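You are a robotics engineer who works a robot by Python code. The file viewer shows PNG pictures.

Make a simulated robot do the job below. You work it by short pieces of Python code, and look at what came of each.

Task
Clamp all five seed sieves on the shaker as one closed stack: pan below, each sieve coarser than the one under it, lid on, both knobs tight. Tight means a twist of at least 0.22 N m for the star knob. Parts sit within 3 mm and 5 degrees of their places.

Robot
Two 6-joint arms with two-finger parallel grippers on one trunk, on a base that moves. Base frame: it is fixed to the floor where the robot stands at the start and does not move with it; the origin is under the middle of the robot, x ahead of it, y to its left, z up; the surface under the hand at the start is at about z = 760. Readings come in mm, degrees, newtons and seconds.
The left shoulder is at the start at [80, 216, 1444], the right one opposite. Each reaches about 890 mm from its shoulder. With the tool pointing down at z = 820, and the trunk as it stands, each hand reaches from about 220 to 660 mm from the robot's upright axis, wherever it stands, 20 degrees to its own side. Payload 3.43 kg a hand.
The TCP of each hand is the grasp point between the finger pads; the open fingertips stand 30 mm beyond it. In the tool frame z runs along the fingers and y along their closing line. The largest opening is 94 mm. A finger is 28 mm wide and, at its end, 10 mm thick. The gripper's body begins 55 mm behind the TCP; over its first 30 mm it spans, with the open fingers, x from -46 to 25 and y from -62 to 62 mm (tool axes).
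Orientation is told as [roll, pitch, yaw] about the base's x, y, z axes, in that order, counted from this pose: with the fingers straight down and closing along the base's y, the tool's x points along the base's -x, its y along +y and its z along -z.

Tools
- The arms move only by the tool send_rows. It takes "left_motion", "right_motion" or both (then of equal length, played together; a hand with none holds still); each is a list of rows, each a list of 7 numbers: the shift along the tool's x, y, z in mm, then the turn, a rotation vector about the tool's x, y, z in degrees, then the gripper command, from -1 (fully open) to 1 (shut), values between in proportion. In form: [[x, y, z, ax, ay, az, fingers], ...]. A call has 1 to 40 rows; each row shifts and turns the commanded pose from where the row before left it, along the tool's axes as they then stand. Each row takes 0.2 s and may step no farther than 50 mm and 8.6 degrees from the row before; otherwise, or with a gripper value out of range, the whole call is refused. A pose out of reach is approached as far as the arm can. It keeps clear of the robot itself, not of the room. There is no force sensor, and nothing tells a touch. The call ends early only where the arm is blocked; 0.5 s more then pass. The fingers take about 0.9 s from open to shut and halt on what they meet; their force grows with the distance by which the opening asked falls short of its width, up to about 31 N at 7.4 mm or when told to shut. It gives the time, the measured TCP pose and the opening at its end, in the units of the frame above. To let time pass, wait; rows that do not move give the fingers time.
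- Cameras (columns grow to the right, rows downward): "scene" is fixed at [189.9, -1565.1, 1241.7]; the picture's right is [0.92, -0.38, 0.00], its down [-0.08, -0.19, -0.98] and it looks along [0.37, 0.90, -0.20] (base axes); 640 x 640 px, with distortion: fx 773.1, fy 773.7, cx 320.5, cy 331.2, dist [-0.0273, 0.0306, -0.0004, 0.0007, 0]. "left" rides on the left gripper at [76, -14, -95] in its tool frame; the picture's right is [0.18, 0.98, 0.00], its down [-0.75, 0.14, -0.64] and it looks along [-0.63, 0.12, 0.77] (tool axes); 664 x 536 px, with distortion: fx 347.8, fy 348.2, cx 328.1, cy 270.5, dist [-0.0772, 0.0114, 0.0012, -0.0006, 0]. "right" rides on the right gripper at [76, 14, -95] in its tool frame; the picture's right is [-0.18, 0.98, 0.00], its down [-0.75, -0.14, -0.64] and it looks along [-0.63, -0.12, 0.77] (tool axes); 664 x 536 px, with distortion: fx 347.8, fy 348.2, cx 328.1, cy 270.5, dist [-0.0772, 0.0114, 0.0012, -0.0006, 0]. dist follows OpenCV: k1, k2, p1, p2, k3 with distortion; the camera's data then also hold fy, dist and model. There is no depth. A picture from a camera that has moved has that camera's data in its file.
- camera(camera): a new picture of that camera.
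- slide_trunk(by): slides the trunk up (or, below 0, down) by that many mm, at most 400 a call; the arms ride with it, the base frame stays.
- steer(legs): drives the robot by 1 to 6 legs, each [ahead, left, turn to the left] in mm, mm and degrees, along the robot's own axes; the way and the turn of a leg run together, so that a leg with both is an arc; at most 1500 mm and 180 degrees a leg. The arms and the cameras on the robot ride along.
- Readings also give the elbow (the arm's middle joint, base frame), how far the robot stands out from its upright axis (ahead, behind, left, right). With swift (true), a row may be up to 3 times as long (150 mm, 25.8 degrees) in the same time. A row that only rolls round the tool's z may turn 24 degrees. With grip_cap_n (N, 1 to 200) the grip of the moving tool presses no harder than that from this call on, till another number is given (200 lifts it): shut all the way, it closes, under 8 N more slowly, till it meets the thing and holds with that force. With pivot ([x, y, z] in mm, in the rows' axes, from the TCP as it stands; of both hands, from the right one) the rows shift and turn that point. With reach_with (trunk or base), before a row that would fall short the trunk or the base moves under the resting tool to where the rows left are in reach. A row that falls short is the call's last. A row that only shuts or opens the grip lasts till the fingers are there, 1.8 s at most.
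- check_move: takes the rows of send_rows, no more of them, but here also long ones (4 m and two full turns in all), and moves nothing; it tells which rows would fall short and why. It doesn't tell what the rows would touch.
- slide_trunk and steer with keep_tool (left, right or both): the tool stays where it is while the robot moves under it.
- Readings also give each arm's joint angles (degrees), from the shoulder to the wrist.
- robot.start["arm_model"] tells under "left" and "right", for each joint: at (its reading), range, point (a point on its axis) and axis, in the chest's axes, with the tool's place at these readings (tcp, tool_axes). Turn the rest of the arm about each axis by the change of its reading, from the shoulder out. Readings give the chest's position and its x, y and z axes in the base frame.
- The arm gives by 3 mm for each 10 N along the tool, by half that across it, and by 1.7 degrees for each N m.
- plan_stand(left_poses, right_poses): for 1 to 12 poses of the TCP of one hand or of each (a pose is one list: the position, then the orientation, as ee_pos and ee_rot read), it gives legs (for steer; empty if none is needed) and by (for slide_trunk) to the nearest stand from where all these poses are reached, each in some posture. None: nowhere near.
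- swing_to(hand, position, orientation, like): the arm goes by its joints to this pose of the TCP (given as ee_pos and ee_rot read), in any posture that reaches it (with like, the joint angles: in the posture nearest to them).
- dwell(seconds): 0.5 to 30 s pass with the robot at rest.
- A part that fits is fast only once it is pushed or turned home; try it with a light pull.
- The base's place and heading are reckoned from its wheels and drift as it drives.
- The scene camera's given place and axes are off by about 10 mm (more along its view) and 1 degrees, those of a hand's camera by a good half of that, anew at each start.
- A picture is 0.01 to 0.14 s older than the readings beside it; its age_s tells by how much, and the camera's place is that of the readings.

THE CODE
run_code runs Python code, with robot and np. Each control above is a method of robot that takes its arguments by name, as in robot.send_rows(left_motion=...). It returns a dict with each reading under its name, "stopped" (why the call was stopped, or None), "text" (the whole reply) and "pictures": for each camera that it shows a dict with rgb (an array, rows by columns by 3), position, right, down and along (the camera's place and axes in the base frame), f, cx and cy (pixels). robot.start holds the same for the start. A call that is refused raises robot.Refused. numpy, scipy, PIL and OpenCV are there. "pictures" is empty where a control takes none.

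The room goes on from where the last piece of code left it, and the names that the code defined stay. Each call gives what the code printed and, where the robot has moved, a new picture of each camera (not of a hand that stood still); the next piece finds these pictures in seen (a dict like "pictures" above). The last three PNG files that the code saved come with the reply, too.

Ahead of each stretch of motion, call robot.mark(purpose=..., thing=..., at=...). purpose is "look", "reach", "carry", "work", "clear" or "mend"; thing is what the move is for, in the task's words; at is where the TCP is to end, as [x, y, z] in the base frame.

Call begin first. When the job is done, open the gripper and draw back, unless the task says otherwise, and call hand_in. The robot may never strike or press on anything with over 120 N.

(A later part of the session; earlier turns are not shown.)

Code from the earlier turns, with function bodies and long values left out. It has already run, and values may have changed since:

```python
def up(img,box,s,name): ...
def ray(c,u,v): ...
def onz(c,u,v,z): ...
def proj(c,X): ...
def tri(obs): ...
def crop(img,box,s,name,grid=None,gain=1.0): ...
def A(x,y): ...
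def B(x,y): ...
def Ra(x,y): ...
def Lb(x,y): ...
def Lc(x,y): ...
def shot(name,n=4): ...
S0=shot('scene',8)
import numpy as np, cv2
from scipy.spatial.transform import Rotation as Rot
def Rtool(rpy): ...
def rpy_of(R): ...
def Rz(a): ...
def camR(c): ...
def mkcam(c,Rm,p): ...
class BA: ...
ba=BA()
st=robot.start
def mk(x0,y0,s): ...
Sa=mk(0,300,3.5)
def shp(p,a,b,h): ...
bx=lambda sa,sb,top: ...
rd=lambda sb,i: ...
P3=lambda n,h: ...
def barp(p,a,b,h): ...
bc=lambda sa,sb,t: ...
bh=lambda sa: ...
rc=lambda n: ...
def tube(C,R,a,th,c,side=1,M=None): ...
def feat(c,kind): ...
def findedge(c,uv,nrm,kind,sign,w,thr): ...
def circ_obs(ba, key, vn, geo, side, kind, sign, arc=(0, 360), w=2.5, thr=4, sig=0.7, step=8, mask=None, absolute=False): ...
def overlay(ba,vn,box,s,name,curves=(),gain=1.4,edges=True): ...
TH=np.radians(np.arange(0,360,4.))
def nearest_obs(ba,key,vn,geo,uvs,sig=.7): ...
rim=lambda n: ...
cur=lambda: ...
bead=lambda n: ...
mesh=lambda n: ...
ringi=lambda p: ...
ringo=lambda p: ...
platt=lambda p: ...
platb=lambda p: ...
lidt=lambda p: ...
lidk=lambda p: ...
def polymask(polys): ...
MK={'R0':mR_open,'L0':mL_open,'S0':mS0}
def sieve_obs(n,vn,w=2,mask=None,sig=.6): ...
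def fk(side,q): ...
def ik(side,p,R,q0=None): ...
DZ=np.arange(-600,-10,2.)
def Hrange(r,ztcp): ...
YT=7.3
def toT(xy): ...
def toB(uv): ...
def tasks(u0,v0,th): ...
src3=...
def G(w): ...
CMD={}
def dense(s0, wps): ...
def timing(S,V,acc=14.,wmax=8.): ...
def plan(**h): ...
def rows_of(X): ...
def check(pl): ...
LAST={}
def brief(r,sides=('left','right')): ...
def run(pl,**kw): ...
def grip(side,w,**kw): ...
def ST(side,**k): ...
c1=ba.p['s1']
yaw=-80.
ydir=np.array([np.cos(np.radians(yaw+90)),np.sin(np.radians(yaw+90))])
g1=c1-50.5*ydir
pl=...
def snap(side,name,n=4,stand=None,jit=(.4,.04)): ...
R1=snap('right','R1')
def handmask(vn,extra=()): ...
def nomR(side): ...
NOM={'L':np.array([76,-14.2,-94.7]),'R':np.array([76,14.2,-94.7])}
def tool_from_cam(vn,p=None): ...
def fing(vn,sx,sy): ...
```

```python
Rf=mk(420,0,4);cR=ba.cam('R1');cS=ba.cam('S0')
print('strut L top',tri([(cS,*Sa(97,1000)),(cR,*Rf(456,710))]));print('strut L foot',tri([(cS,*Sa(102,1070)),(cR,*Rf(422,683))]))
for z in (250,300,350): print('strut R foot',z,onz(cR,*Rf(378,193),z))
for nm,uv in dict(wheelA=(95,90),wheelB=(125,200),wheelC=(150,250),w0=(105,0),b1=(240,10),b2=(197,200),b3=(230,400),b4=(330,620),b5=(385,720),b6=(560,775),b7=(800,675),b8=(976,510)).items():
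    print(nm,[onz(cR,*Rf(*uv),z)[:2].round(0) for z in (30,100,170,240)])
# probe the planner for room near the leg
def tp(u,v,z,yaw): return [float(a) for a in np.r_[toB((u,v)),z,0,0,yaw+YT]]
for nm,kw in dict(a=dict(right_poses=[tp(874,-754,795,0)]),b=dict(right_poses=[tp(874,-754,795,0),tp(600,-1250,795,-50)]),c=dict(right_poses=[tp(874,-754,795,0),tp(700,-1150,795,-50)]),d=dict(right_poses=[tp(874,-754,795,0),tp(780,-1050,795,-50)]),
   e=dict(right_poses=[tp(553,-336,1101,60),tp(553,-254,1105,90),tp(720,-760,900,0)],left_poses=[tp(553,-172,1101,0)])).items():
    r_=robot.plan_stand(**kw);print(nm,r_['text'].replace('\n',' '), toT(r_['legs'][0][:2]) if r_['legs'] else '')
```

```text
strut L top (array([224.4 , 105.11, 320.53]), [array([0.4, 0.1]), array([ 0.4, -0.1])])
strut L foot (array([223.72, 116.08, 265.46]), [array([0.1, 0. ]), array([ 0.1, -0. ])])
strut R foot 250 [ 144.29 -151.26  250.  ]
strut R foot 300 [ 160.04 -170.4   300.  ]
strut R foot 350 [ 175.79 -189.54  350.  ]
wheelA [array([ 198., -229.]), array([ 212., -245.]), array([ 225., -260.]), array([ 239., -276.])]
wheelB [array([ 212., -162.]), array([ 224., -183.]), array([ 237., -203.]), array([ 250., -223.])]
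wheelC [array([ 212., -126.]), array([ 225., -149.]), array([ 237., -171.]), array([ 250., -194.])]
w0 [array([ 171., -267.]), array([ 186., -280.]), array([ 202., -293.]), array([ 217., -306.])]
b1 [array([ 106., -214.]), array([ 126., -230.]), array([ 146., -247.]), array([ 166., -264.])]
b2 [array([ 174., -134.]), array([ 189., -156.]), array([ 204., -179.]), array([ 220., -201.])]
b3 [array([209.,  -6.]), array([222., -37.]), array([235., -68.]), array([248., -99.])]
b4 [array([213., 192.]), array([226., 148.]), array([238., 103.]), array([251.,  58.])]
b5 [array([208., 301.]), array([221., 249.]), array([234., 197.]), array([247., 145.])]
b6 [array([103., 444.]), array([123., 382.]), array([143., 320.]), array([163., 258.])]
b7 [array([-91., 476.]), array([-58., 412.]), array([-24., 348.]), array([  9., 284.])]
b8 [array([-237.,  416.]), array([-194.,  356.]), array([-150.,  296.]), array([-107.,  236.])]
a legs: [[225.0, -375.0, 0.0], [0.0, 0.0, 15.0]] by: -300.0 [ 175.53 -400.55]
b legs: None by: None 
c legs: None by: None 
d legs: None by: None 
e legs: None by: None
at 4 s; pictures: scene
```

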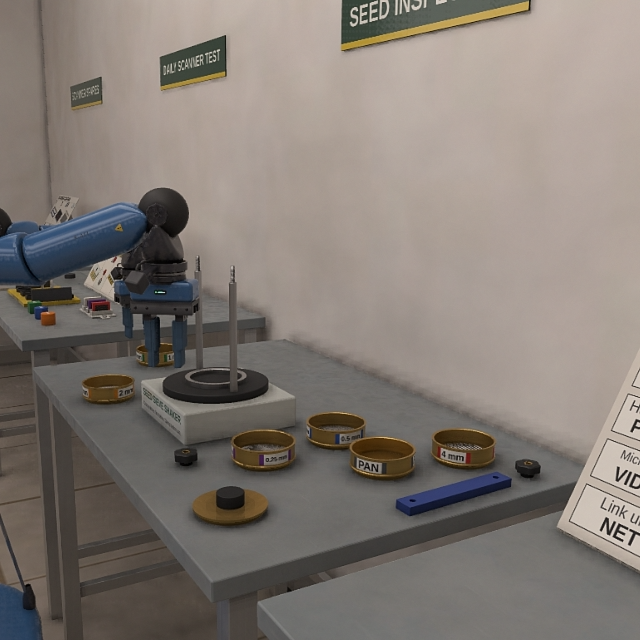

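```python
half=[(250,0),(245,-100),(238,-180),(225,-250),(195,-295),(120,-315),(0,-290),(-200,-220),(-335,-90)]
FP=np.array(half+[(x,-y) for x,y in half[::-1][:-1]],np.float32)
LEG=np.array([(323,-745),(323,-792),(370,-745),(345,-745),(323,-768),(345,-875)])
def legclear(u0,v0,th):
    q=(LEG-[u0,v0])@Rz(th)[:2,:2]
    return min(-cv2.pointPolygonTest(FP,(float(a),float(b)),True) for a,b in q)
rmax=np.sqrt(678.**2-DZ**2)
rmin=np.where(DZ>-264,np.sqrt(np.maximum(364.4**2-(DZ-97)**2,0))+305,150)
O={n:toT(ba.p[n]) for n in ('sh','pan','s025','s05','s1','s2','s4','lid','bar','k1','k2')}
def tasks(u0,v0,th):
    ax=np.array([u0,v0]);SR=ax+(Rz(th)@[80,-215.5,0])[:2];SL=ax+(Rz(th)@[80,215.5,0])[:2]
    d=lambda a,b:np.linalg.norm(a-b);fr=O['sh']+[-50.5,0];T=[]
    def both(r,z1,z2):
        a,b=Hrange(r,z1),Hrange(r,z2)
        if a is None or b is None: return None
        x=(max(a[0],b[0]),min(a[1],b[1]));return x if x[0]<=x[1] else None
    for i,n in enumerate(['pan','s025','s05','s1','s2','s4']):
        S=SL if n in('s1','s2') else SR
        if n!='s1': T.append(('pick '+n,both(d(O[n],S)-50,805,860)))
        z=760+76+46+30*i
        T.append(('pre  '+n,Hrange(d(fr+[-85,0],S),z+20)))
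        T.append(('put  '+n,both(d(fr,S),z,z+20)))
    T.append(('pick lid',both(d(O['lid'],SR),800,860)));T.append(('pre  lid',Hrange(d(O['sh']+[-90,0],SR),1080)));T.append(('put  lid',both(d(O['sh'],SR),1055,1080)))
    T.append(('pick bar',both(d(O['bar'],SR),790,860)));T.append(('put  bar',both(d(O['sh'],SR),1070,1108)))
    T.append(('put  k2',both(d(O['sh']+[0,-82],SR),1090,1108)))
    T.append(('pick k1',both(d(O['k1'],SL),795,840)));T.append(('put  k1',both(d(O['sh']+[0,82],SL),1090,1108)))
    return T,SR,SL
res=[]
for u0 in range(-100,161,10):
  for v0 in range(-800,-350,10):
    for th in range(-10,70,3):
        lc=legclear(u0,v0,th)
        if lc<25: continue
        T,SR,SL=tasks(u0,v0,th)
        if any(t[1] is None for t in T): continue
        H=1443;tr=0;n=0;lo,hi=H,H
        for _,(a,b) in T:
            if a>hi: tr+=a-hi;n+=1;lo=hi=a;hi=b
            elif b<lo: tr+=lo-b;n+=1;hi=b;lo=a
            else: lo,hi=max(lo,a),min(hi,b)
        res.append((int(np.linalg.norm(O['k2']-SR)),n,tr,u0,v0,th,int(lc)))
res.sort();print(len(res));print(res[:30]);print(sorted(res,key=lambda a:(a[1],a[0]))[:20])
T,SR,SL=tasks(*res[0][3:6]);print(SR,SL);print(T)
```

```text
445
[(694, 7, 429, -10, -580, 35, 25), (697, 7, 441, -20, -600, 38, 25), (697, 7, 505, -20, -590, 38, 31), (701, 6, 465, -10, -570, 32, 27), (703, 7, 465, -20, -590, 35, 26), (704, 7, 483, -20, -580, 35, 33), (704, 7, 515, -20, -570, 35, 39), (707, 7, 537, 0, -540, 26, 31), (708, 7, 519, -10, -560, 29, 28), (709, 7, 547, -10, -550, 29, 36), (710, 7, 509, -20, -580, 32, 27), (711, 7, 533, -20, -570, 32, 34), (711, 7, 549, -20, -560, 32, 41), (713, 6, 574, 20, -530, 17, 26), (713, 7, 504, -30, -600, 35, 28), (713, 7, 508, -30, -590, 35, 34), (714, 6, 529, 0, -560, 23, 25), (714, 6, 562, 10, -540, 20, 26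), (714, 6, 574, 10, -530, 20, 29), (714, 6, 582, 20, -520, 17, 28), (714, 6, 596, 20, -510, 17, 31), (714, 7, 555, -30, -580, 35, 41), (714, 7, 577, -30, -570, 35, 47), (715, 6, 509, -10, -580, 26, 26), (715, 6, 548, 0, -550, 23, 27), (715, 6, 562, 0, -540, 23, 29), (715, 6, 588, 10, -520, 20, 32), (715, 7, 595, -30, -560, 35, 53), (716, 6, 519, -10, -570, 26, 27), (716, 6, 523, -10, -560, 26, 28)]
[(701, 6, 465, -10, -570, 32, 27), (713, 6, 574, 20, -530, 17, 26), (714, 6, 529, 0, -560, 23, 25), (714, 6, 562, 10, -540, 20, 26), (714, 6, 574, 10, -530, 20, 29), (714, 6, 582, 20, -520, 17, 28), (714, 6, 596, 20, -510, 17, 31), (715, 6, 509, -10, -580, 26, 26), (715, 6, 548, 0, -550, 23, 27), (715, 6, 562, 0, -540, 23, 29), (715, 6, 588, 10, -520, 20, 32), (716, 6, 519, -10, -570, 26, 27), (716, 6, 523, -10, -560, 26, 28), (716, 6, 578, 0, -530, 23, 34), (722, 6, 611, 10, -560, 17, 27), (722, 6, 615, 10, -550, 17, 29), (722, 6, 621, 20, -550, 14, 25), (722, 6, 726, 10, -580, 17, 25), (722, 6, 742, 10, -590, 17, 25), (723, 6, 602, 0, -570, 20, 29)]
[ 179.14 -710.64] [ -68.07 -357.59]
[('pick pan', (1295, 1502)), ('pre  pan', (1309, 1505)), ('put  pan', (1273, 1471)), ('pick s025', (1329, 1505)), ('pre  s025', (1339, 1505)), ('put  s025', (1303, 1501)), ('pick s05', (1267, 1450)), ('pre  s05', (1369, 1505)), ('put  s05', (1333, 1505)), ('pre  s1', (1411, 1505)), ('put  s1', (1341, 1505)), ('pick s2', (1259, 1438)), ('pre  s2', (1441, 1505)), ('put  s2', (1371, 1505)), ('pick s4', (1177, 1316)), ('pre  s4', (1459, 1505)), ('put  s4', (1423, 1505)), ('pick lid', (1329, 1505)), ('pre  lid', (1471, 1505)), ('put  lid', (1417, 1505)), ('pick bar', (1245, 1401)), ('put  bar', (1445, 1505)), ('put  k2', (1505, 1505)), ('pick k1', (1261, 1466)), ('put  k1', (1343, 1497))]
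at 4 s; pictures: none, as the robot has not moved
```

```python
def tasks(u0,v0,th):
    ax=np.array([u0,v0]);SR=ax+(Rz(th)@[80,-215.5,0])[:2];SL=ax+(Rz(th)@[80,215.5,0])[:2]
    d=lambda a,b:np.linalg.norm(a-b);fr=O['sh']+[-50.5,0];T=[]
    def both(r,z1,z2):
        a,b=Hrange(r,z1),Hrange(r,z2)
        if a is None or b is None: return None
        x=(max(a[0],b[0]),min(a[1],b[1]));return x if x[0]<=x[1] else None
    for i,n in enumerate(['pan','s025','s05','s1','s2','s4']):
        S=SL if n in('s1','s2') else SR
        if n!='s1': T.append(('pick '+n,both(d(O[n],S)-50,805,860)))
        z=760+76+46+30*i
        if n!='s4':T.append(('pre  '+n,Hrange(d(fr+[-85,0],S),z+20)))
        T.append(('put  '+n,both(d(fr,S),z,z+20)))
    T.append(('pick lid',both(d(O['lid'],SR),800,860)));T.append(('put  lid',both(d(O['sh'],SR),1055,1080)))
    T.append(('pick bar',both(d(O['bar'],SR),790,860)));T.append(('put  bar',both(d(O['sh'],SR),1070,1112)))
    return T,SR,SL
res=[]
for u0 in range(-40,161,5):
  for v0 in range(-650,-380,5):
    for th in range(0,45,3):
        lc=legclear(u0,v0,th)
        if lc<30 or lc>45: continue
        T,SR,SL=tasks(u0,v0,th)
        if any(t[1] is None for t in T): continue
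        res.append((int(np.linalg.norm(O['k2']-SR)),int(np.linalg.norm(O['sh']-SR)),u0,v0,th,int(lc)))
res.sort();print(len(res));print(res[:40])
T,SR,SL=tasks(*res[0][2:5]);print(SR,SL);print(T)
```

```text
1297
[(663, 532, 10, -560, 42, 33), (664, 533, 15, -550, 39, 30), (668, 532, 25, -525, 33, 33), (668, 536, 5, -560, 42, 36), (668, 539, 5, -565, 42, 31), (669, 532, 5, -555, 42, 40), (669, 537, 10, -550, 39, 33), (670, 533, 10, -545, 39, 37), (670, 537, 30, -520, 30, 30), (670, 538, 15, -540, 36, 33), (671, 533, 30, -515, 30, 34), (671, 534, 15, -535, 36, 36), (672, 532, 45, -495, 24, 33), (672, 539, 20, -530, 33, 33), (672, 543, 20, -535, 33, 30), (672, 546, 0, -570, 42, 31), (673, 535, 20, -525, 33, 37), (673, 538, 35, -510, 27, 31), (673, 539, 0, -560, 42, 38), (673, 543, 0, -565, 42, 34), (673, 544, 5, -555, 39, 33), (673, 547, 5, -560, 39, 30), (674, 534, 35, -505, 27, 35), (674, 535, 0, -555, 42, 42), (674, 540, 5, -550, 39, 36), (674, 544, 25, -525, 30, 30), (674, 548, 10, -550, 36, 30), (675, 532, 5, -540, 39, 44), (675, 535, 60, -480, 18, 30), (675, 536, 5, -545, 39, 40), (675, 536, 25, -515, 30, 38), (675, 537, 50, -490, 21, 31), (675, 540, 25, -520, 30, 34), (675, 541, 10, -540, 36, 36), (675, 545, 10, -545, 36, 33), (676, 532, 25, -510, 30, 41), (676, 533, 50, -485, 21, 35), (676, 537, 10, -535, 36, 40), (676, 539, 40, -500, 24, 33), (676, 550, 15, -540, 33, 30)]
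[ 213.65 -666.62] [ -74.75 -346.32]
[('pick pan', (1313, 1505)), ('pre  pan', (1341, 1505)), ('put  pan', (1317, 1505)), ('pick s025', (1329, 1505)), ('pre  s025', (1371, 1505)), ('put  s025', (1347, 1505)), ('pick s05', (1297, 1502)), ('pre  s05', (1401, 1505)), ('put  s05', (1377, 1505)), ('pre  s1', (1409, 1505)), ('put  s1', (1337, 1505)), ('pick s2', (1259, 1438)), ('pre  s2', (1439, 1505)), ('put  s2', (1367, 1505)), ('pick s4', (1223, 1382)), ('put  s4', (1467, 1505)), ('pick lid', (1329, 1505)), ('put  lid', (1473, 1505)), ('pick bar', (1267, 1437)), ('put  bar', (1505, 1505))]
at 4 s; pictures: none, as the robot has not moved
```

```python
def actual(vn):
    Rt,pt=tool_from_cam(vn);return np.r_[pt,rpy_of(Rt)]
def ydir(yaw): return np.array([np.cos(np.radians(yaw+90)),np.sin(np.radians(yaw+90))])
a=actual('L1');err=a-CMD['left'][:6];print('err',err)
g1=ba.p['s1']-50.3*ydir(-80)
tgt=np.r_[g1-err[:2],ba.p['zt'][0]+47-err[2],0,0,-80,30]
pl=plan(left=[(tgt,0,20)]);print(pl['left'].round(1))
r=run(pl)
L2=snap('left','L2')
r=grip('left',0)
L3=snap('left','L3')
print(actual('L2'),actual('L3'),tgt)
```

```text
err [ 0.74 -0.88 -0.2   0.14 -0.18 -0.15]
[[512.8 270.2 860.    0.    0.  -80.   30. ]
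 [512.7 269.9 855.3   0.    0.  -80.   30. ]
 [512.2 269.2 841.4   0.    0.  -80.   30. ]
 [511.6 268.4 825.    0.    0.  -80.   30. ]
 [511.1 267.7 811.2   0.    0.  -80.   30. ]
 [511.  267.4 806.4   0.    0.  -80.   30. ]]
t 5.2 stopped None chest [0.4, -0.2, 1442.5] base [1.9, 1.7, 0.2]
  left [510.5 267.1 804.7   0.1  -0.1 -80.3] w 29.9 read-cmd [-0.48 -0.35 -1.73  0.1  -0.1  -0.3 ] q [  7  15   0  65   0 -80 -87]
L2 cam in tool [ 76.6  -13.9  -93.96] [-0.6313, 0.1213, 0.766]
t 6.2 stopped None chest [0.4, -0.1, 1442.5] base [1.9, 1.7, 0.2]
  left [511.2 268.7 806.    0.1  -0.1 -80.3] w 5.2 read-cmd [ 0.22  1.25 -0.43  0.1  -0.1  -0.3 ] q [  7  15   0  65   0 -80 -87]
L3 cam in tool [ 75.33 -13.   -94.55] [-0.6311, 0.1189, 0.7665]
[511.1  267.73 804.08   0.19  -0.18 -80.11] [512.6  268.2  805.92   0.05  -0.16 -80.16] [510.98 267.45 806.43   0.     0.   -80.    30.  ]
at 6 s; pictures: scene, left
```

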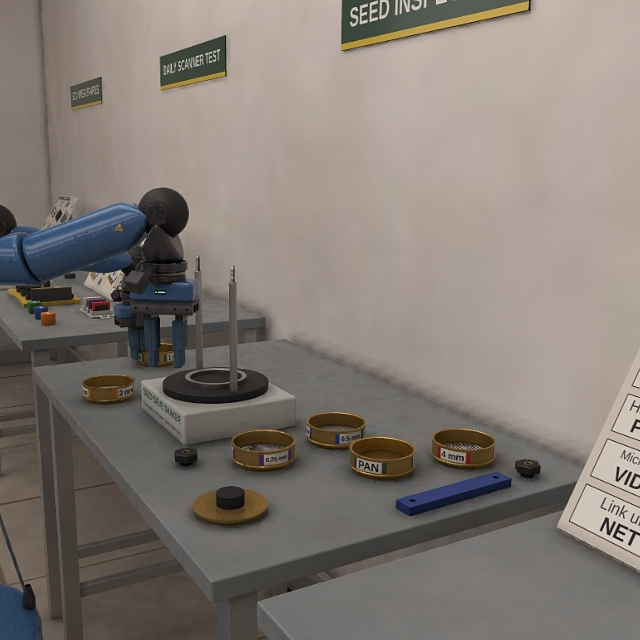

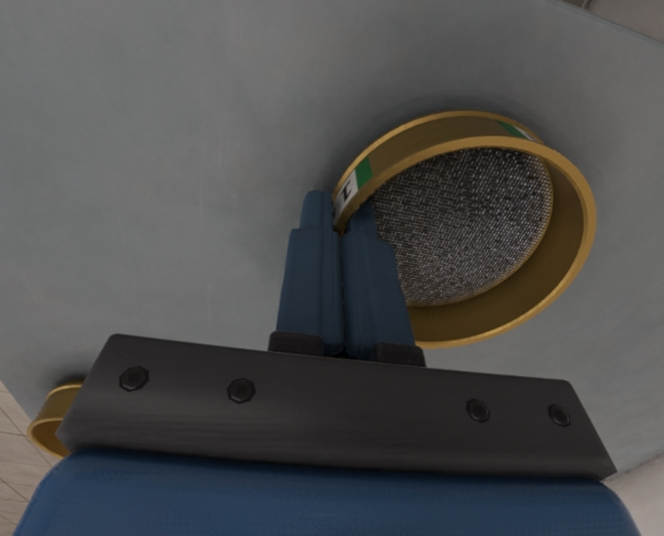

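```python
for n in list(ba.prior):
    if n.startswith('j_'): ba.prior[n]=(np.zeros(6),np.array([.7]*3+[.06]*3))
def toolcam(vn):
    # camera of this view, expressed in the tool frame
    v=ba.views[vn];k=ba.p['cam'+v['cid']];Rn=nomR(v['cid'])
    return mkcam(v['c'],Rn@Rot.from_rotvec(np.radians(k[3:])).as_matrix(),NOM[v['cid']]+Rn@k[:3])
FLIP=np.diag([-1.,1,-1])
def held_sieve(vn,init,pan=False,name='a.png',box=None,ws=(6,3,1.8,1.5)):
    b=BA();b.add('camX',np.zeros(6));c=toolcam(vn);b.view(vn,c,'X');b.add('h',init)
    sv,bd=ba.p['sv'],ba.p['bead']
    def M(p): return Rot.from_rotvec(np.radians([p['h'][3],p['h'][4],0])).as_matrix()@FLIP
    rimh=lambda p:(p['h'][:3],sv[0],sv[1],M(p))
    bdh=lambda p:(p['h'][:3]+M(p)@[0,0,bd[2]-sv[2]],bd[0],bd[1],M(p))
    m=handmask(vn)
    for w in ws:
        circ_obs(b,'ro',vn,rimh,1,'G',-1,(-110,110),w,10,.5,5,mask=m)
        circ_obs(b,'ri',vn,rimh,-1,'L',1,(-80,80),w,6,.7,5,mask=m)
        circ_obs(b,'bo',vn,bdh,1,'G',-1,(130,230),w,8,.7,5,mask=m)
        if not pan: circ_obs(b,'rn',vn,rimh,-1,'G',1,(120,240),w,10,.5,5,mask=m)
        else: circ_obs(b,'rn',vn,rimh,-1,'L',1,(120,240),w,4,.8,5,mask=m)
        b.solve(free=['h'])
    print(vn,'held rim centre (tool), tilt x,y',b.p['h'],'+-',b.sd['h'],[(k,len(o[3][0]),round(float(np.median(abs(b.res1(o,b.p,{})*o[4]))),2)) for k,o in b.obs.items()])
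    if name: overlay(b,vn,box or ((260,60,640,400) if vn[0]=='L' else (24,60,404,400)),3,name)
    return b.p['h'].copy()
h2=held_sieve('L2',[0,50,11,0,0],name=None);h3=held_sieve('L3',[0,50,11,0,0])
crop(L3['rgb'],(280,160,420,370),6,'b.png',10,2.2)
```

```text
L2 held rim centre (tool), tilt x,y [-0.5  51.13 10.88 -0.21 -0.01] +- [0.06 0.06 0.1  0.11 0.11] [('ro', 29, 0.4), ('ri', 16, 0.35), ('bo', 20, 0.56), ('rn', 19, 0.3)]
L3 held rim centre (tool), tilt x,y [-0.12 50.46 12.24 -0.23 -0.1 ] +- [0.07 0.13 0.17 0.15 0.11] [('ro', 27, 0.31), ('ri', 21, 0.58), ('bo', 18, 0.29), ('rn', 13, 0.2)]
at 6 s; pictures: a.png, b.png
```

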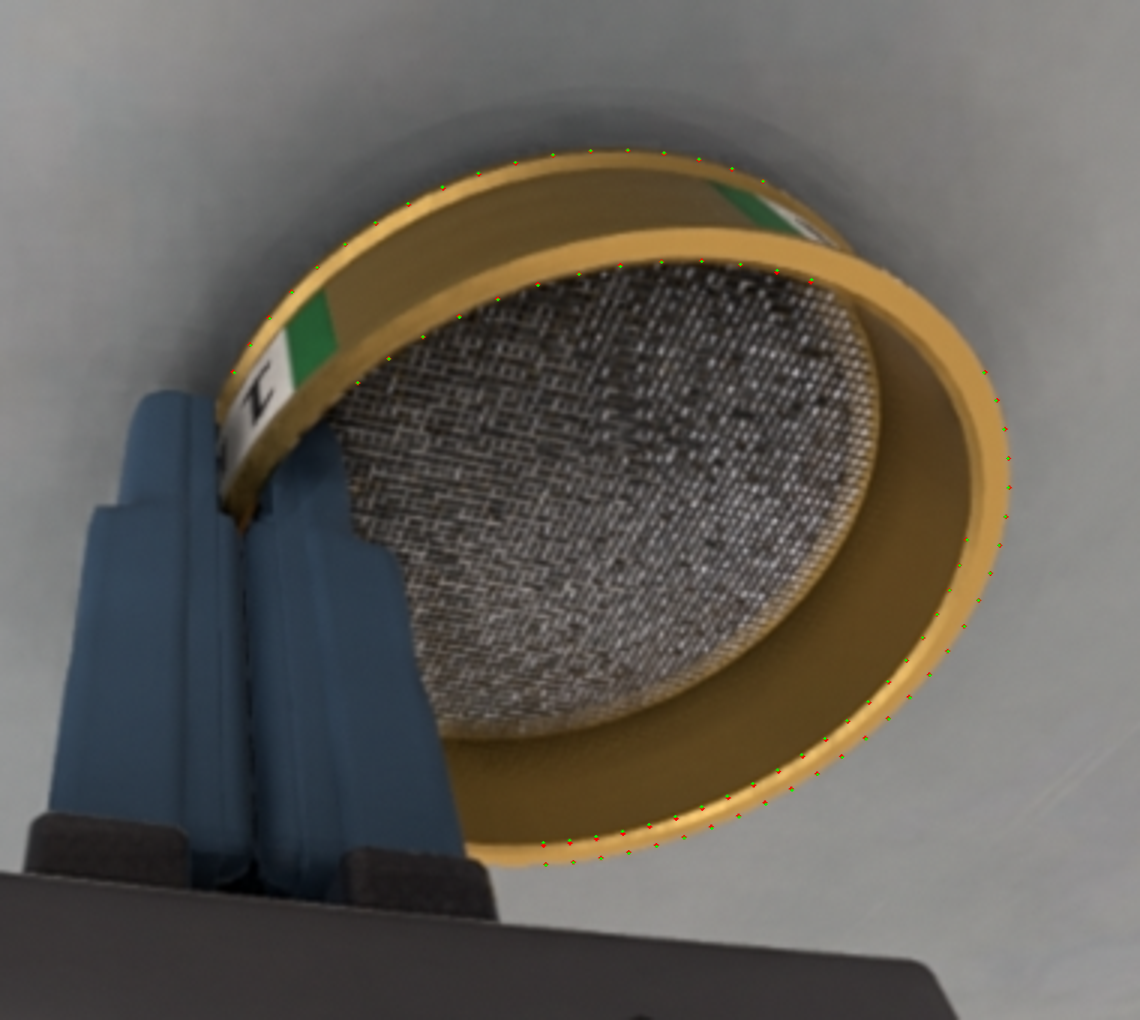

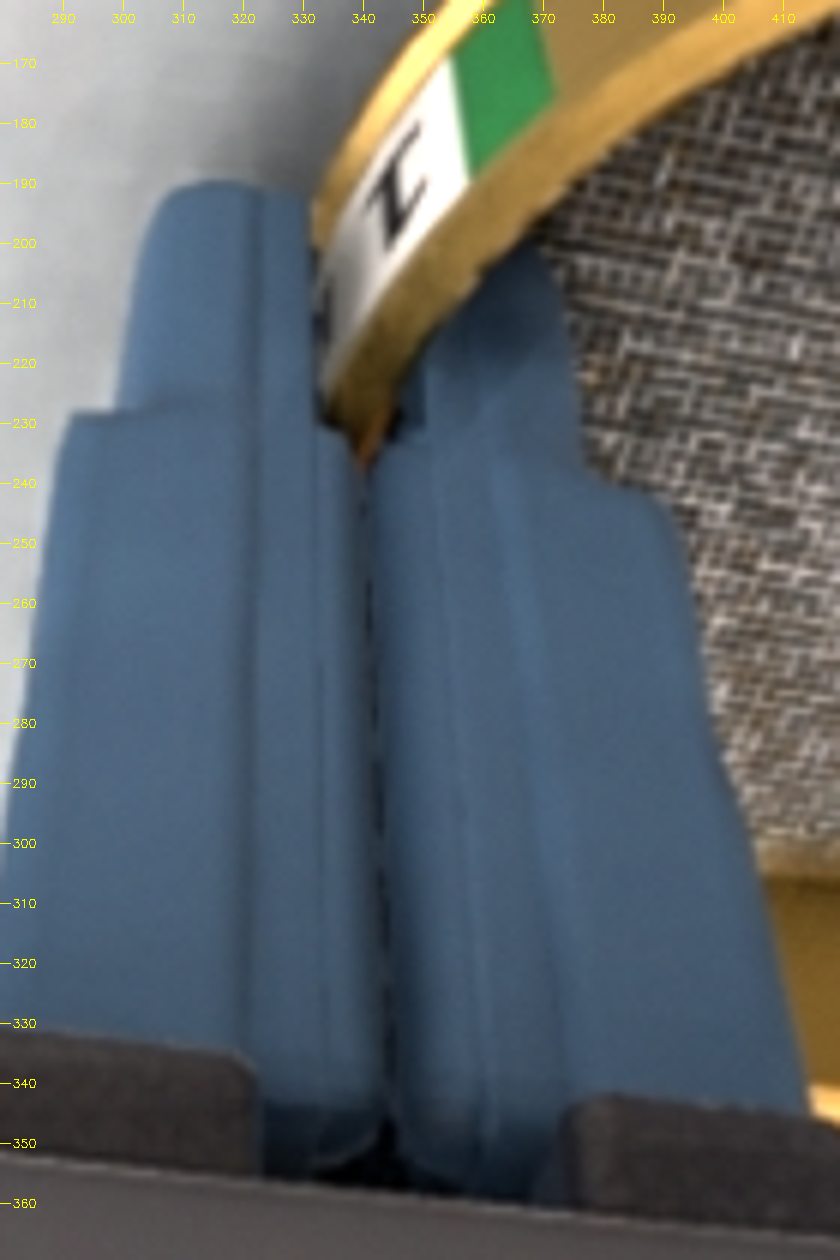

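```python
robot.mark(purpose='carry',thing='1 mm seed sieve',at=[403.,338.,950.])
pl=plan(left=[(ST('left',dz=55),35,30),(ST('left',x=403,y=338,z=950),0,45)])
check(pl);r=run(pl)
L4=snap('left','L4');h4=held_sieve('L4',h3)
uB,vB,thB=45,-500,21
disp=toB((uB,vB));th=np.radians(thB+YT)
Vm=lambda t:np.array([[np.sin(t),-(1-np.cos(t))],[1-np.cos(t),np.sin(t)]])/t
leg=np.linalg.solve(Vm(th),disp);print(leg,np.degrees(th))
for f in np.linspace(.1,1,10):
    p_=Vm(th*f)@(leg*f);h_=np.degrees(th*f);q=toT(p_)
    hr=toT(p_+Rz(h_)[:2,:2]@[440,-400]);hl=toT(p_+Rz(h_)[:2,:2]@[453,347])
    print(q.round(0),round(h_-YT),'leg',round(legclear(*q,h_-YT)),'R',hr.round(0),round(np.linalg.norm(hr-O['sh']-[0,-82])),'Lsieve',hl.round(0),round(np.linalg.norm(hl-O['sh']-[0,82])))
```

```text
rows {'left': 8} every row is in reach
t 8.1 stopped None chest [0.4, 0.0, 1442.5] base [1.9, 1.7, 0.2]
  left [403.4 338.9 950.2   0.   -0.2 -80.3] w 5.2 read-cmd [ 0.4  0.9  0.2  0.  -0.2 -0.3] q [  21    0    0  110    0 -110 -101]
L4 cam in tool [ 75.97 -13.74 -94.97] [-0.6296, 0.1197, 0.7676]
L4 held rim centre (tool), tilt x,y [-0.1  50.36 12.28 -0.31 -0.08] +- [0.06 0.12 0.17 0.14 0.11] [('ro', 27, 0.32), ('ri', 21, 0.5), ('bo', 18, 0.2), ('rn', 14, 0.19)]
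[ -15.11 -506.94] 28.3
[ -7. -50.] -4 leg 417 R [ 401. -483.] 210 Lsieve [472. 260.] 440
[ -11. -101.] -2 leg 374 R [ 417. -513.] 222 Lsieve [452. 233.] 418
[ -13. -151.] 1 leg 331 R [ 436. -542.] 236 Lsieve [433. 205.] 395
[ -12. -202.] 4 leg 288 R [ 455. -570.] 253 Lsieve [416. 176.] 374
[  -9. -253.] 7 leg 245 R [ 476. -597.] 272 Lsieve [400. 146.] 353
[  -3. -303.] 10 leg 202 R [ 498. -623.] 292 Lsieve [385. 115.] 332
[   6. -353.] 13 leg 159 R [ 522. -648.] 313 Lsieve [373.  84.] 312
[  16. -403.] 15 leg 115 R [ 546. -672.] 336 Lsieve [361.  52.] 294
[  29. -452.] 18 leg 71 R [ 572. -695.] 359 Lsieve [352.  19.] 277
[  45. -500.] 21 leg 26 R [ 599. -716.] 382 Lsieve [344. -14.] 262
at 8 s; pictures: scene, left, a.png
```

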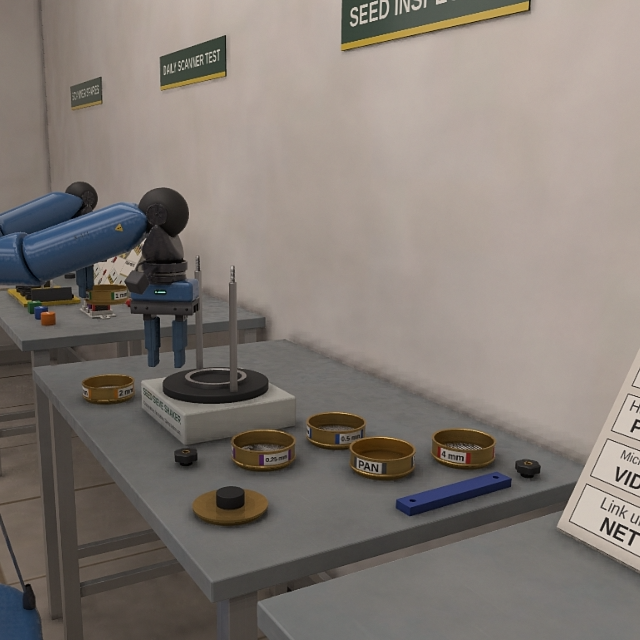

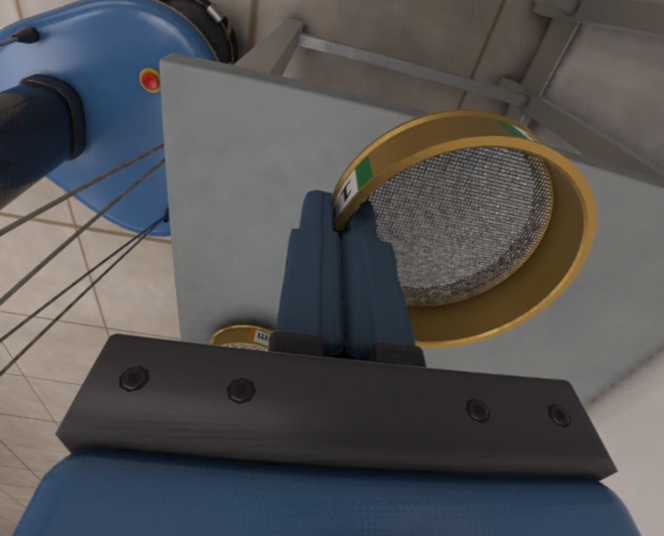

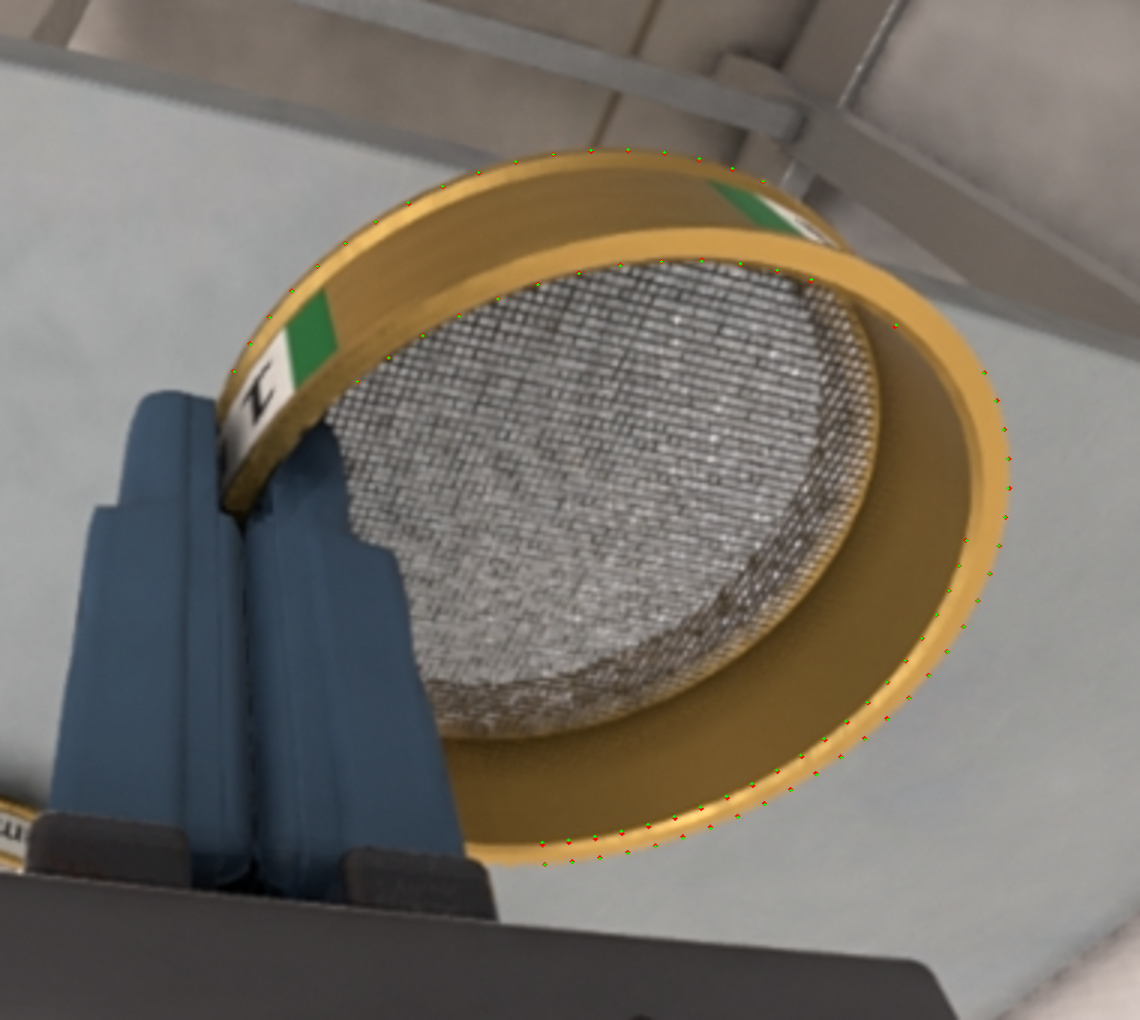

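```python
crop(L4['rgb'],(100,0,340,120),5.5,'a.png',10,1.8)
crop(S0['rgb'],(190,560,330,640),8,'b.png',10,1.8)
c=ba.cam('L4')
print('corner',toT(onz(c,162,61,759)),'edge',toT(onz(c,181,338,759)),toT(onz(c,430,110,759)))
for uv in ((237,58),(236,38),(228,18),(212,2)): print(uv,[onz(c,*uv,z)[:2].round(0) for z in (30,80,130,180)])
print('foot',[toT(onz(c,*uv,0)) for uv in((290,19),(304,23))])
print(toT(ba.p['tc']),toT(ba.p['tc2']))
```

```text
corner [314.95 292.96] edge [314.63 -38.41] [520.26 302.45]
(237, 58) [array([208., 187.]), array([216., 198.]), array([225., 209.]), array([233., 220.])]
(236, 38) [array([197., 231.]), array([205., 240.]), array([214., 249.]), array([223., 258.])]
(228, 18) [array([169., 268.]), array([179., 275.]), array([189., 282.]), array([199., 289.])]
(212, 2) [array([126., 288.]), array([138., 295.]), array([151., 301.]), array([163., 307.])]
foot [array([348.21, 270.38]), array([384.12, 269.31])]
[ 313.81 -802.21] [311.65 281.02]
at 8 s; pictures: a.png, b.png
```

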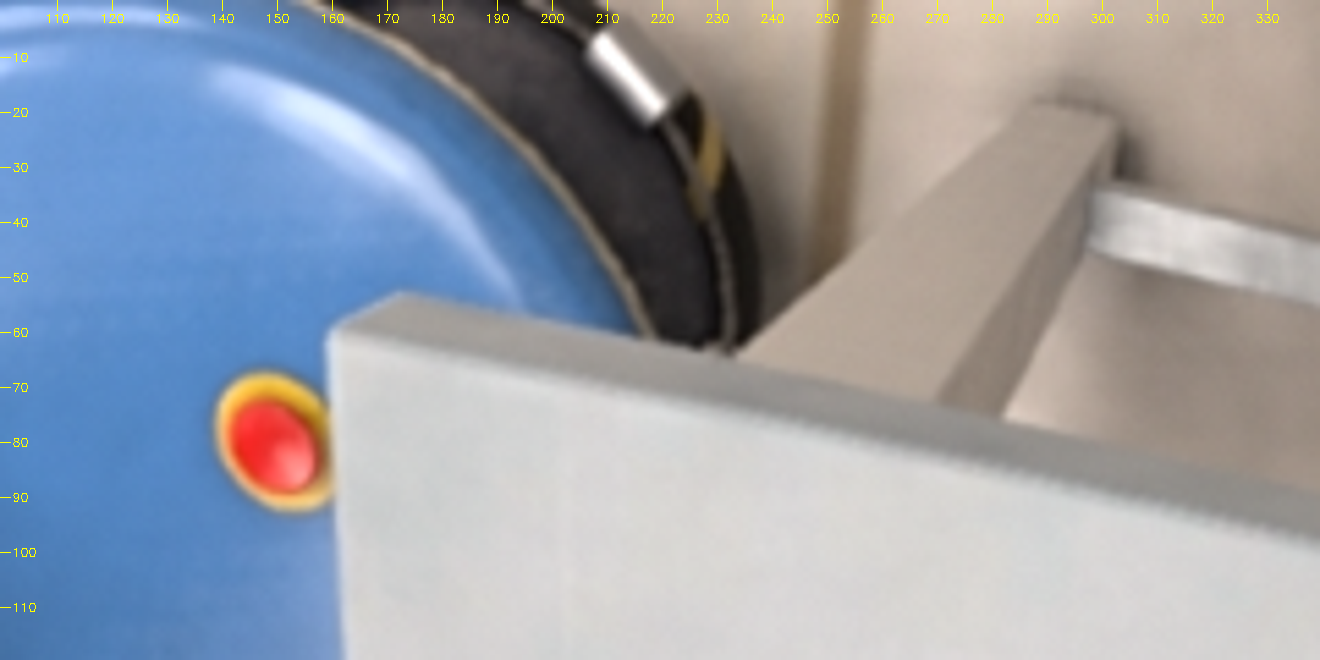

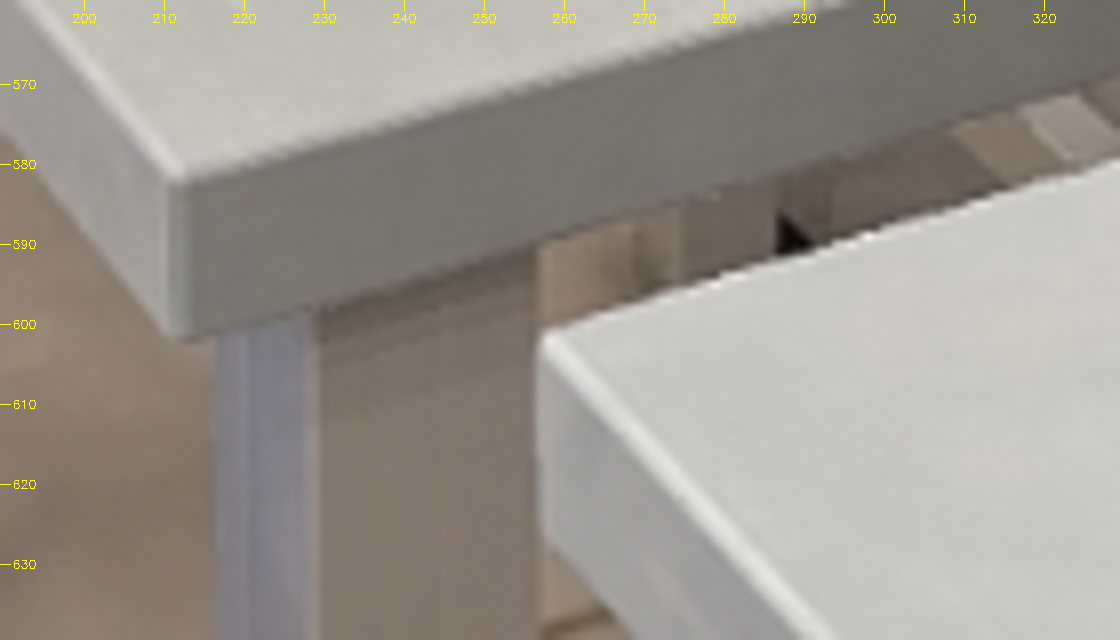

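```python
half=[(250,0),(245,-100),(226,-200),(214,-246),(188,-282),(145,-304),(100,-312),(0,-290),(-200,-220),(-335,-90)]
FP=np.array(half+[(x,-y) for x,y in half[::-1][:-1]],np.float32)
LEG=np.array([(342,-738),(342,-778),(384,-738),(360,-738),(342,-758),(370,-880)])
res=[]
for u0 in range(-40,161,5):
  for v0 in range(-650,-380,5):
    for th in range(0,45,3):
        lc=legclear(u0,v0,th)
        if lc<28 or lc>40: continue
        T,SR,SL=tasks(u0,v0,th)
        if any(t[1] is None for t in T) or np.linalg.norm(O['sh']-SR)<542: continue
        res.append((int(np.linalg.norm(O['k2']-SR)),int(np.linalg.norm(O['sh']-SR)),int(np.linalg.norm(O['sh']+[0,82]-SL)),u0,v0,th,int(lc)))
res.sort();print(len(res));print(res[:40])
for s_ in (res[0][3:6],(55,-540,27)):
    T,SR,SL=tasks(*s_);print(s_,legclear(*s_),SR,SL);print(T)
```

```text
987
[(656, 545, 650, 15, -580, 42, 30), (657, 542, 629, 20, -565, 39, 31), (657, 546, 631, 20, -570, 39, 28), (659, 543, 610, 25, -555, 36, 30), (660, 556, 658, 10, -590, 42, 28), (661, 543, 547, 45, -525, 27, 28), (661, 544, 590, 30, -545, 33, 30), (661, 548, 655, 10, -580, 42, 34), (661, 552, 657, 10, -585, 42, 31), (661, 553, 637, 15, -575, 39, 29), (662, 544, 654, 10, -575, 42, 37), (662, 545, 634, 15, -565, 39, 35), (662, 549, 635, 15, -570, 39, 32), (663, 545, 571, 35, -535, 30, 31), (663, 549, 572, 35, -540, 30, 28), (663, 550, 616, 20, -560, 36, 31), (663, 554, 617, 20, -565, 36, 28), (664, 542, 504, 60, -505, 21, 28), (664, 542, 613, 20, -550, 36, 37), (664, 546, 614, 20, -555, 36, 34), (665, 544, 528, 50, -515, 24, 30), (665, 551, 596, 25, -550, 33, 31), (665, 555, 598, 25, -555, 33, 29), (665, 559, 663, 5, -590, 42, 32), (665, 563, 664, 5, -595, 42, 29), (666, 543, 594, 25, -540, 33, 37), (666, 546, 552, 40, -525, 27, 32), (666, 547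, 595, 25, -545, 33, 34), (666, 550, 553, 40, -530, 27, 29), (666, 551, 660, 5, -580, 42, 38), (666, 555, 661, 5, -585, 42, 35), (666, 556, 642, 10, -575, 39, 33), (666, 560, 643, 10, -580, 39, 30), (666, 564, 645, 10, -585, 39, 28), (667, 542, 551, 40, -520, 27, 35), (667, 548, 639, 10, -565, 39, 39), (667, 552, 640, 10, -570, 39, 36), (667, 556, 578, 30, -545, 30, 30), (667, 561, 623, 15, -570, 36, 30), (667, 565, 625, 15, -575, 36, 28)]
(15, -580, 42) 30.37490314318893 [ 218.65 -686.62] [ -69.75 -366.32]
[('pick pan', (1313, 1505)), ('pre  pan', (1333, 1505)), ('put  pan', (1307, 1505)), ('pick s025', (1329, 1505)), ('pre  s025', (1363, 1505)), ('put  s025', (1337, 1505)), ('pick s05', (1295, 1500)), ('pre  s05', (1393, 1505)), ('put  s05', (1367, 1505)), ('pre  s1', (1409, 1505)), ('put  s1', (1339, 1505)), ('pick s2', (1255, 1430)), ('pre  s2', (1439, 1505)), ('put  s2', (1369, 1505)), ('pick s4', (1227, 1388)), ('put  s4', (1457, 1505)), ('pick lid', (1329, 1505)), ('put  lid', (1463, 1505)), ('pick bar', (1273, 1445)), ('put  bar', (1495, 1505))]
(55, -540, 27) 11.903632084352562 [ 224.12 -695.69] [  28.45 -311.67]
[('pick pan', (1315, 1505)), ('pre  pan', (1331, 1505)), ('put  pan', (1305, 1505)), ('pick s025', (1329, 1505)), ('pre  s025', (1361, 1505)), ('put  s025', (1335, 1505)), ('pick s05', (1295, 1500)), ('pre  s05', (1391, 1505)), ('put  s05', (1365, 1505)), ('pre  s1', (1455, 1505)), ('put  s1', (1423, 1505)), ('pick s2', (1315, 1505)), ('pre  s2', (1485, 1505)), ('put  s2', (1453, 1505)), ('pick s4', (1231, 1394)), ('put  s4', (1455, 1505)), ('pick lid', (1329, 1505)), ('put  lid', (1459, 1505)), ('pick bar', (1277, 1453)), ('put  bar', (1491, 1505))]
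at 8 s; pictures: none, as the robot has not moved
```

```python
uB,vB,thB=40,-530,28
print('clear',legclear(uB,vB,thB))
disp=toB((uB,vB));th=np.radians(thB+YT);leg=np.linalg.solve(Vm(th),disp);print(disp,leg,np.degrees(th))
gp=toB(O['pan']+[-50.3,0])
robot.mark(purpose='reach',thing='pan',at=[float(gp[0]),float(gp[1]),806.])
r=robot.steer(legs=[[float(leg[0]),float(leg[1]),float(np.degrees(th))]])
print(r['text'])
```

```text
clear 30.0125969608775
[ 107.02 -520.62] [ -56.76 -537.02] 35.3
time_s: 11.7
left_ee_pos: [238.6, -12.4, 950.7]
left_ee_rot: [-0.1, 0.0, -45.3]
left_width: 5.2
left_joint angles: [20.8, -0.3, 0.0, 110.4, 0.1, -110.1, -100.9]
left_elbow: [62.7, -269.7, 1080.0]
right_ee_pos: [693.0, -594.3, 959.2]
right_ee_rot: [0.3, -0.1, 97.1]
right_width: 30.0
right_joint angles: [27.0, 9.3, 0.0, 100.7, 0.0, -110.2, -89.1]
right_elbow: [383.0, -639.9, 1090.6]
trunk travel left (down, up): [-775.0, 65.0]
robot x, y, heading: [103.2, -520.7, 35.1]
stands out: [496.0, 335.0, 438.0, 489.0]
chest position: [101.9, -520.3, 1442.9]
chest axes: [[0.819, 0.5738, -0.0004], [-0.5738, 0.819, 0.0016], [0.0012, -0.0011, 1.0]]
at 12 s; pictures: scene, right, left
```

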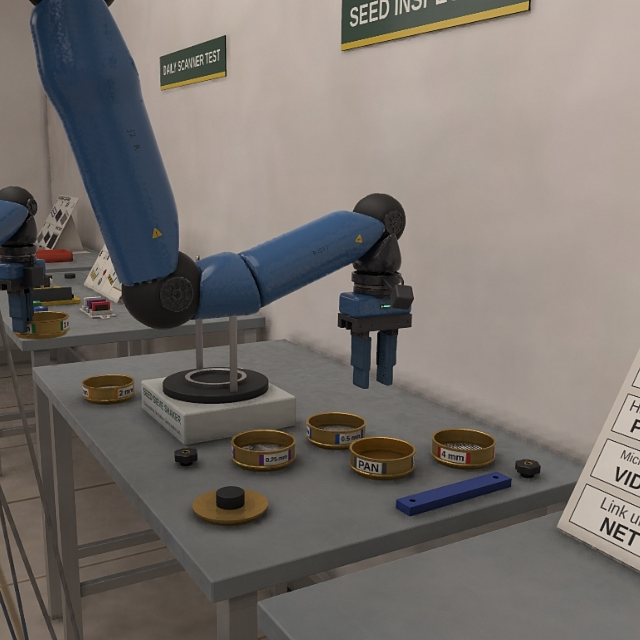

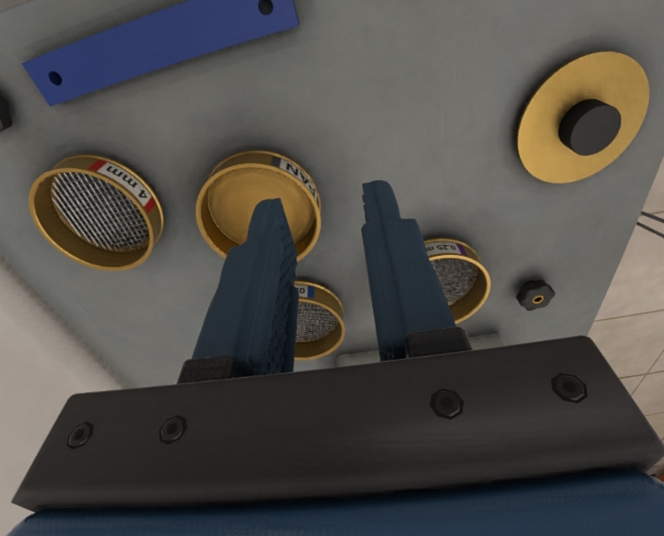

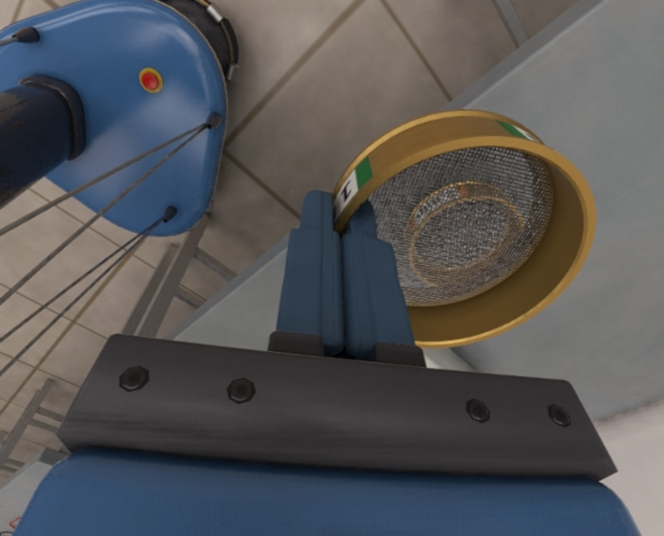

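```python
brief(r,())
def rebase(r,old,new):
    # old,new: (x,y,z,heading) of the chest
    for k in CMD:
        s=CMD[k];Q=Rz(new[3]-old[3]);s[:3]=Q@(s[:3]-old[:3])+new[:3];s[3:6]=rpy_of(Q@Rtool(s[3:6]))
rebase(r,np.array([.4,-.2,1442.5,0.]),np.array([101.9,-520.3,1442.9,35.02]));brief(r)
ba.add('dB',np.zeros(4),[10,10,.5,1.])
R2=snap('right','R2',stand='dB',jit=(.7,.06));S2=snap('scene','S2');L5=snap('left','L5',stand='dB',jit=(.7,.06))
cur=lambda ns=('pan','s025','s05','s2','s4'):[tube(*rim(n)(ba.p)[:2],0,TH,None) for n in ns]
overlay(ba,'R2',(0,0,664,380),2,'a.png',cur()+[tube(*lidt(ba.p),TH,None),[bh(-1)(ba.p),bh(1)(ba.p),P3('k1','kh')(ba.p)]])
crop(R2['rgb'],(0,0,320,130),4,'b.png',10,1.8);crop(R2['rgb'],(480,40,664,330),4,'c.png',10,1.8)
```

```text
t 11.7 stopped None chest [101.9, -520.3, 1442.9] base [103.2, -520.7, 35.1]
t 11.7 stopped None chest [101.9, -520.3, 1442.9] base [103.2, -520.7, 35.1]
  left [238.6 -12.4 950.7  -0.1   0.  -45.3] w 5.2 read-cmd [ 1.07 -0.11  0.3  -0.1   0.   -0.32] q [  21    0    0  110    0 -110 -101]
  right [ 693.  -594.3  959.2    0.3   -0.1   97.1] w 30.0 read-cmd [ 1.66  1.15 -1.2   0.3  -0.1   0.08] q [  27    9    0  101    0 -110  -89]
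R2 cam in tool [ 75.59  14.47 -94.46] [-0.6295, -0.117, 0.7682]
L5 cam in tool [ 76.93 -14.92 -92.77] [-0.6314, 0.1201, 0.7661]
at 12 s; pictures: a.png, b.png, c.png
```

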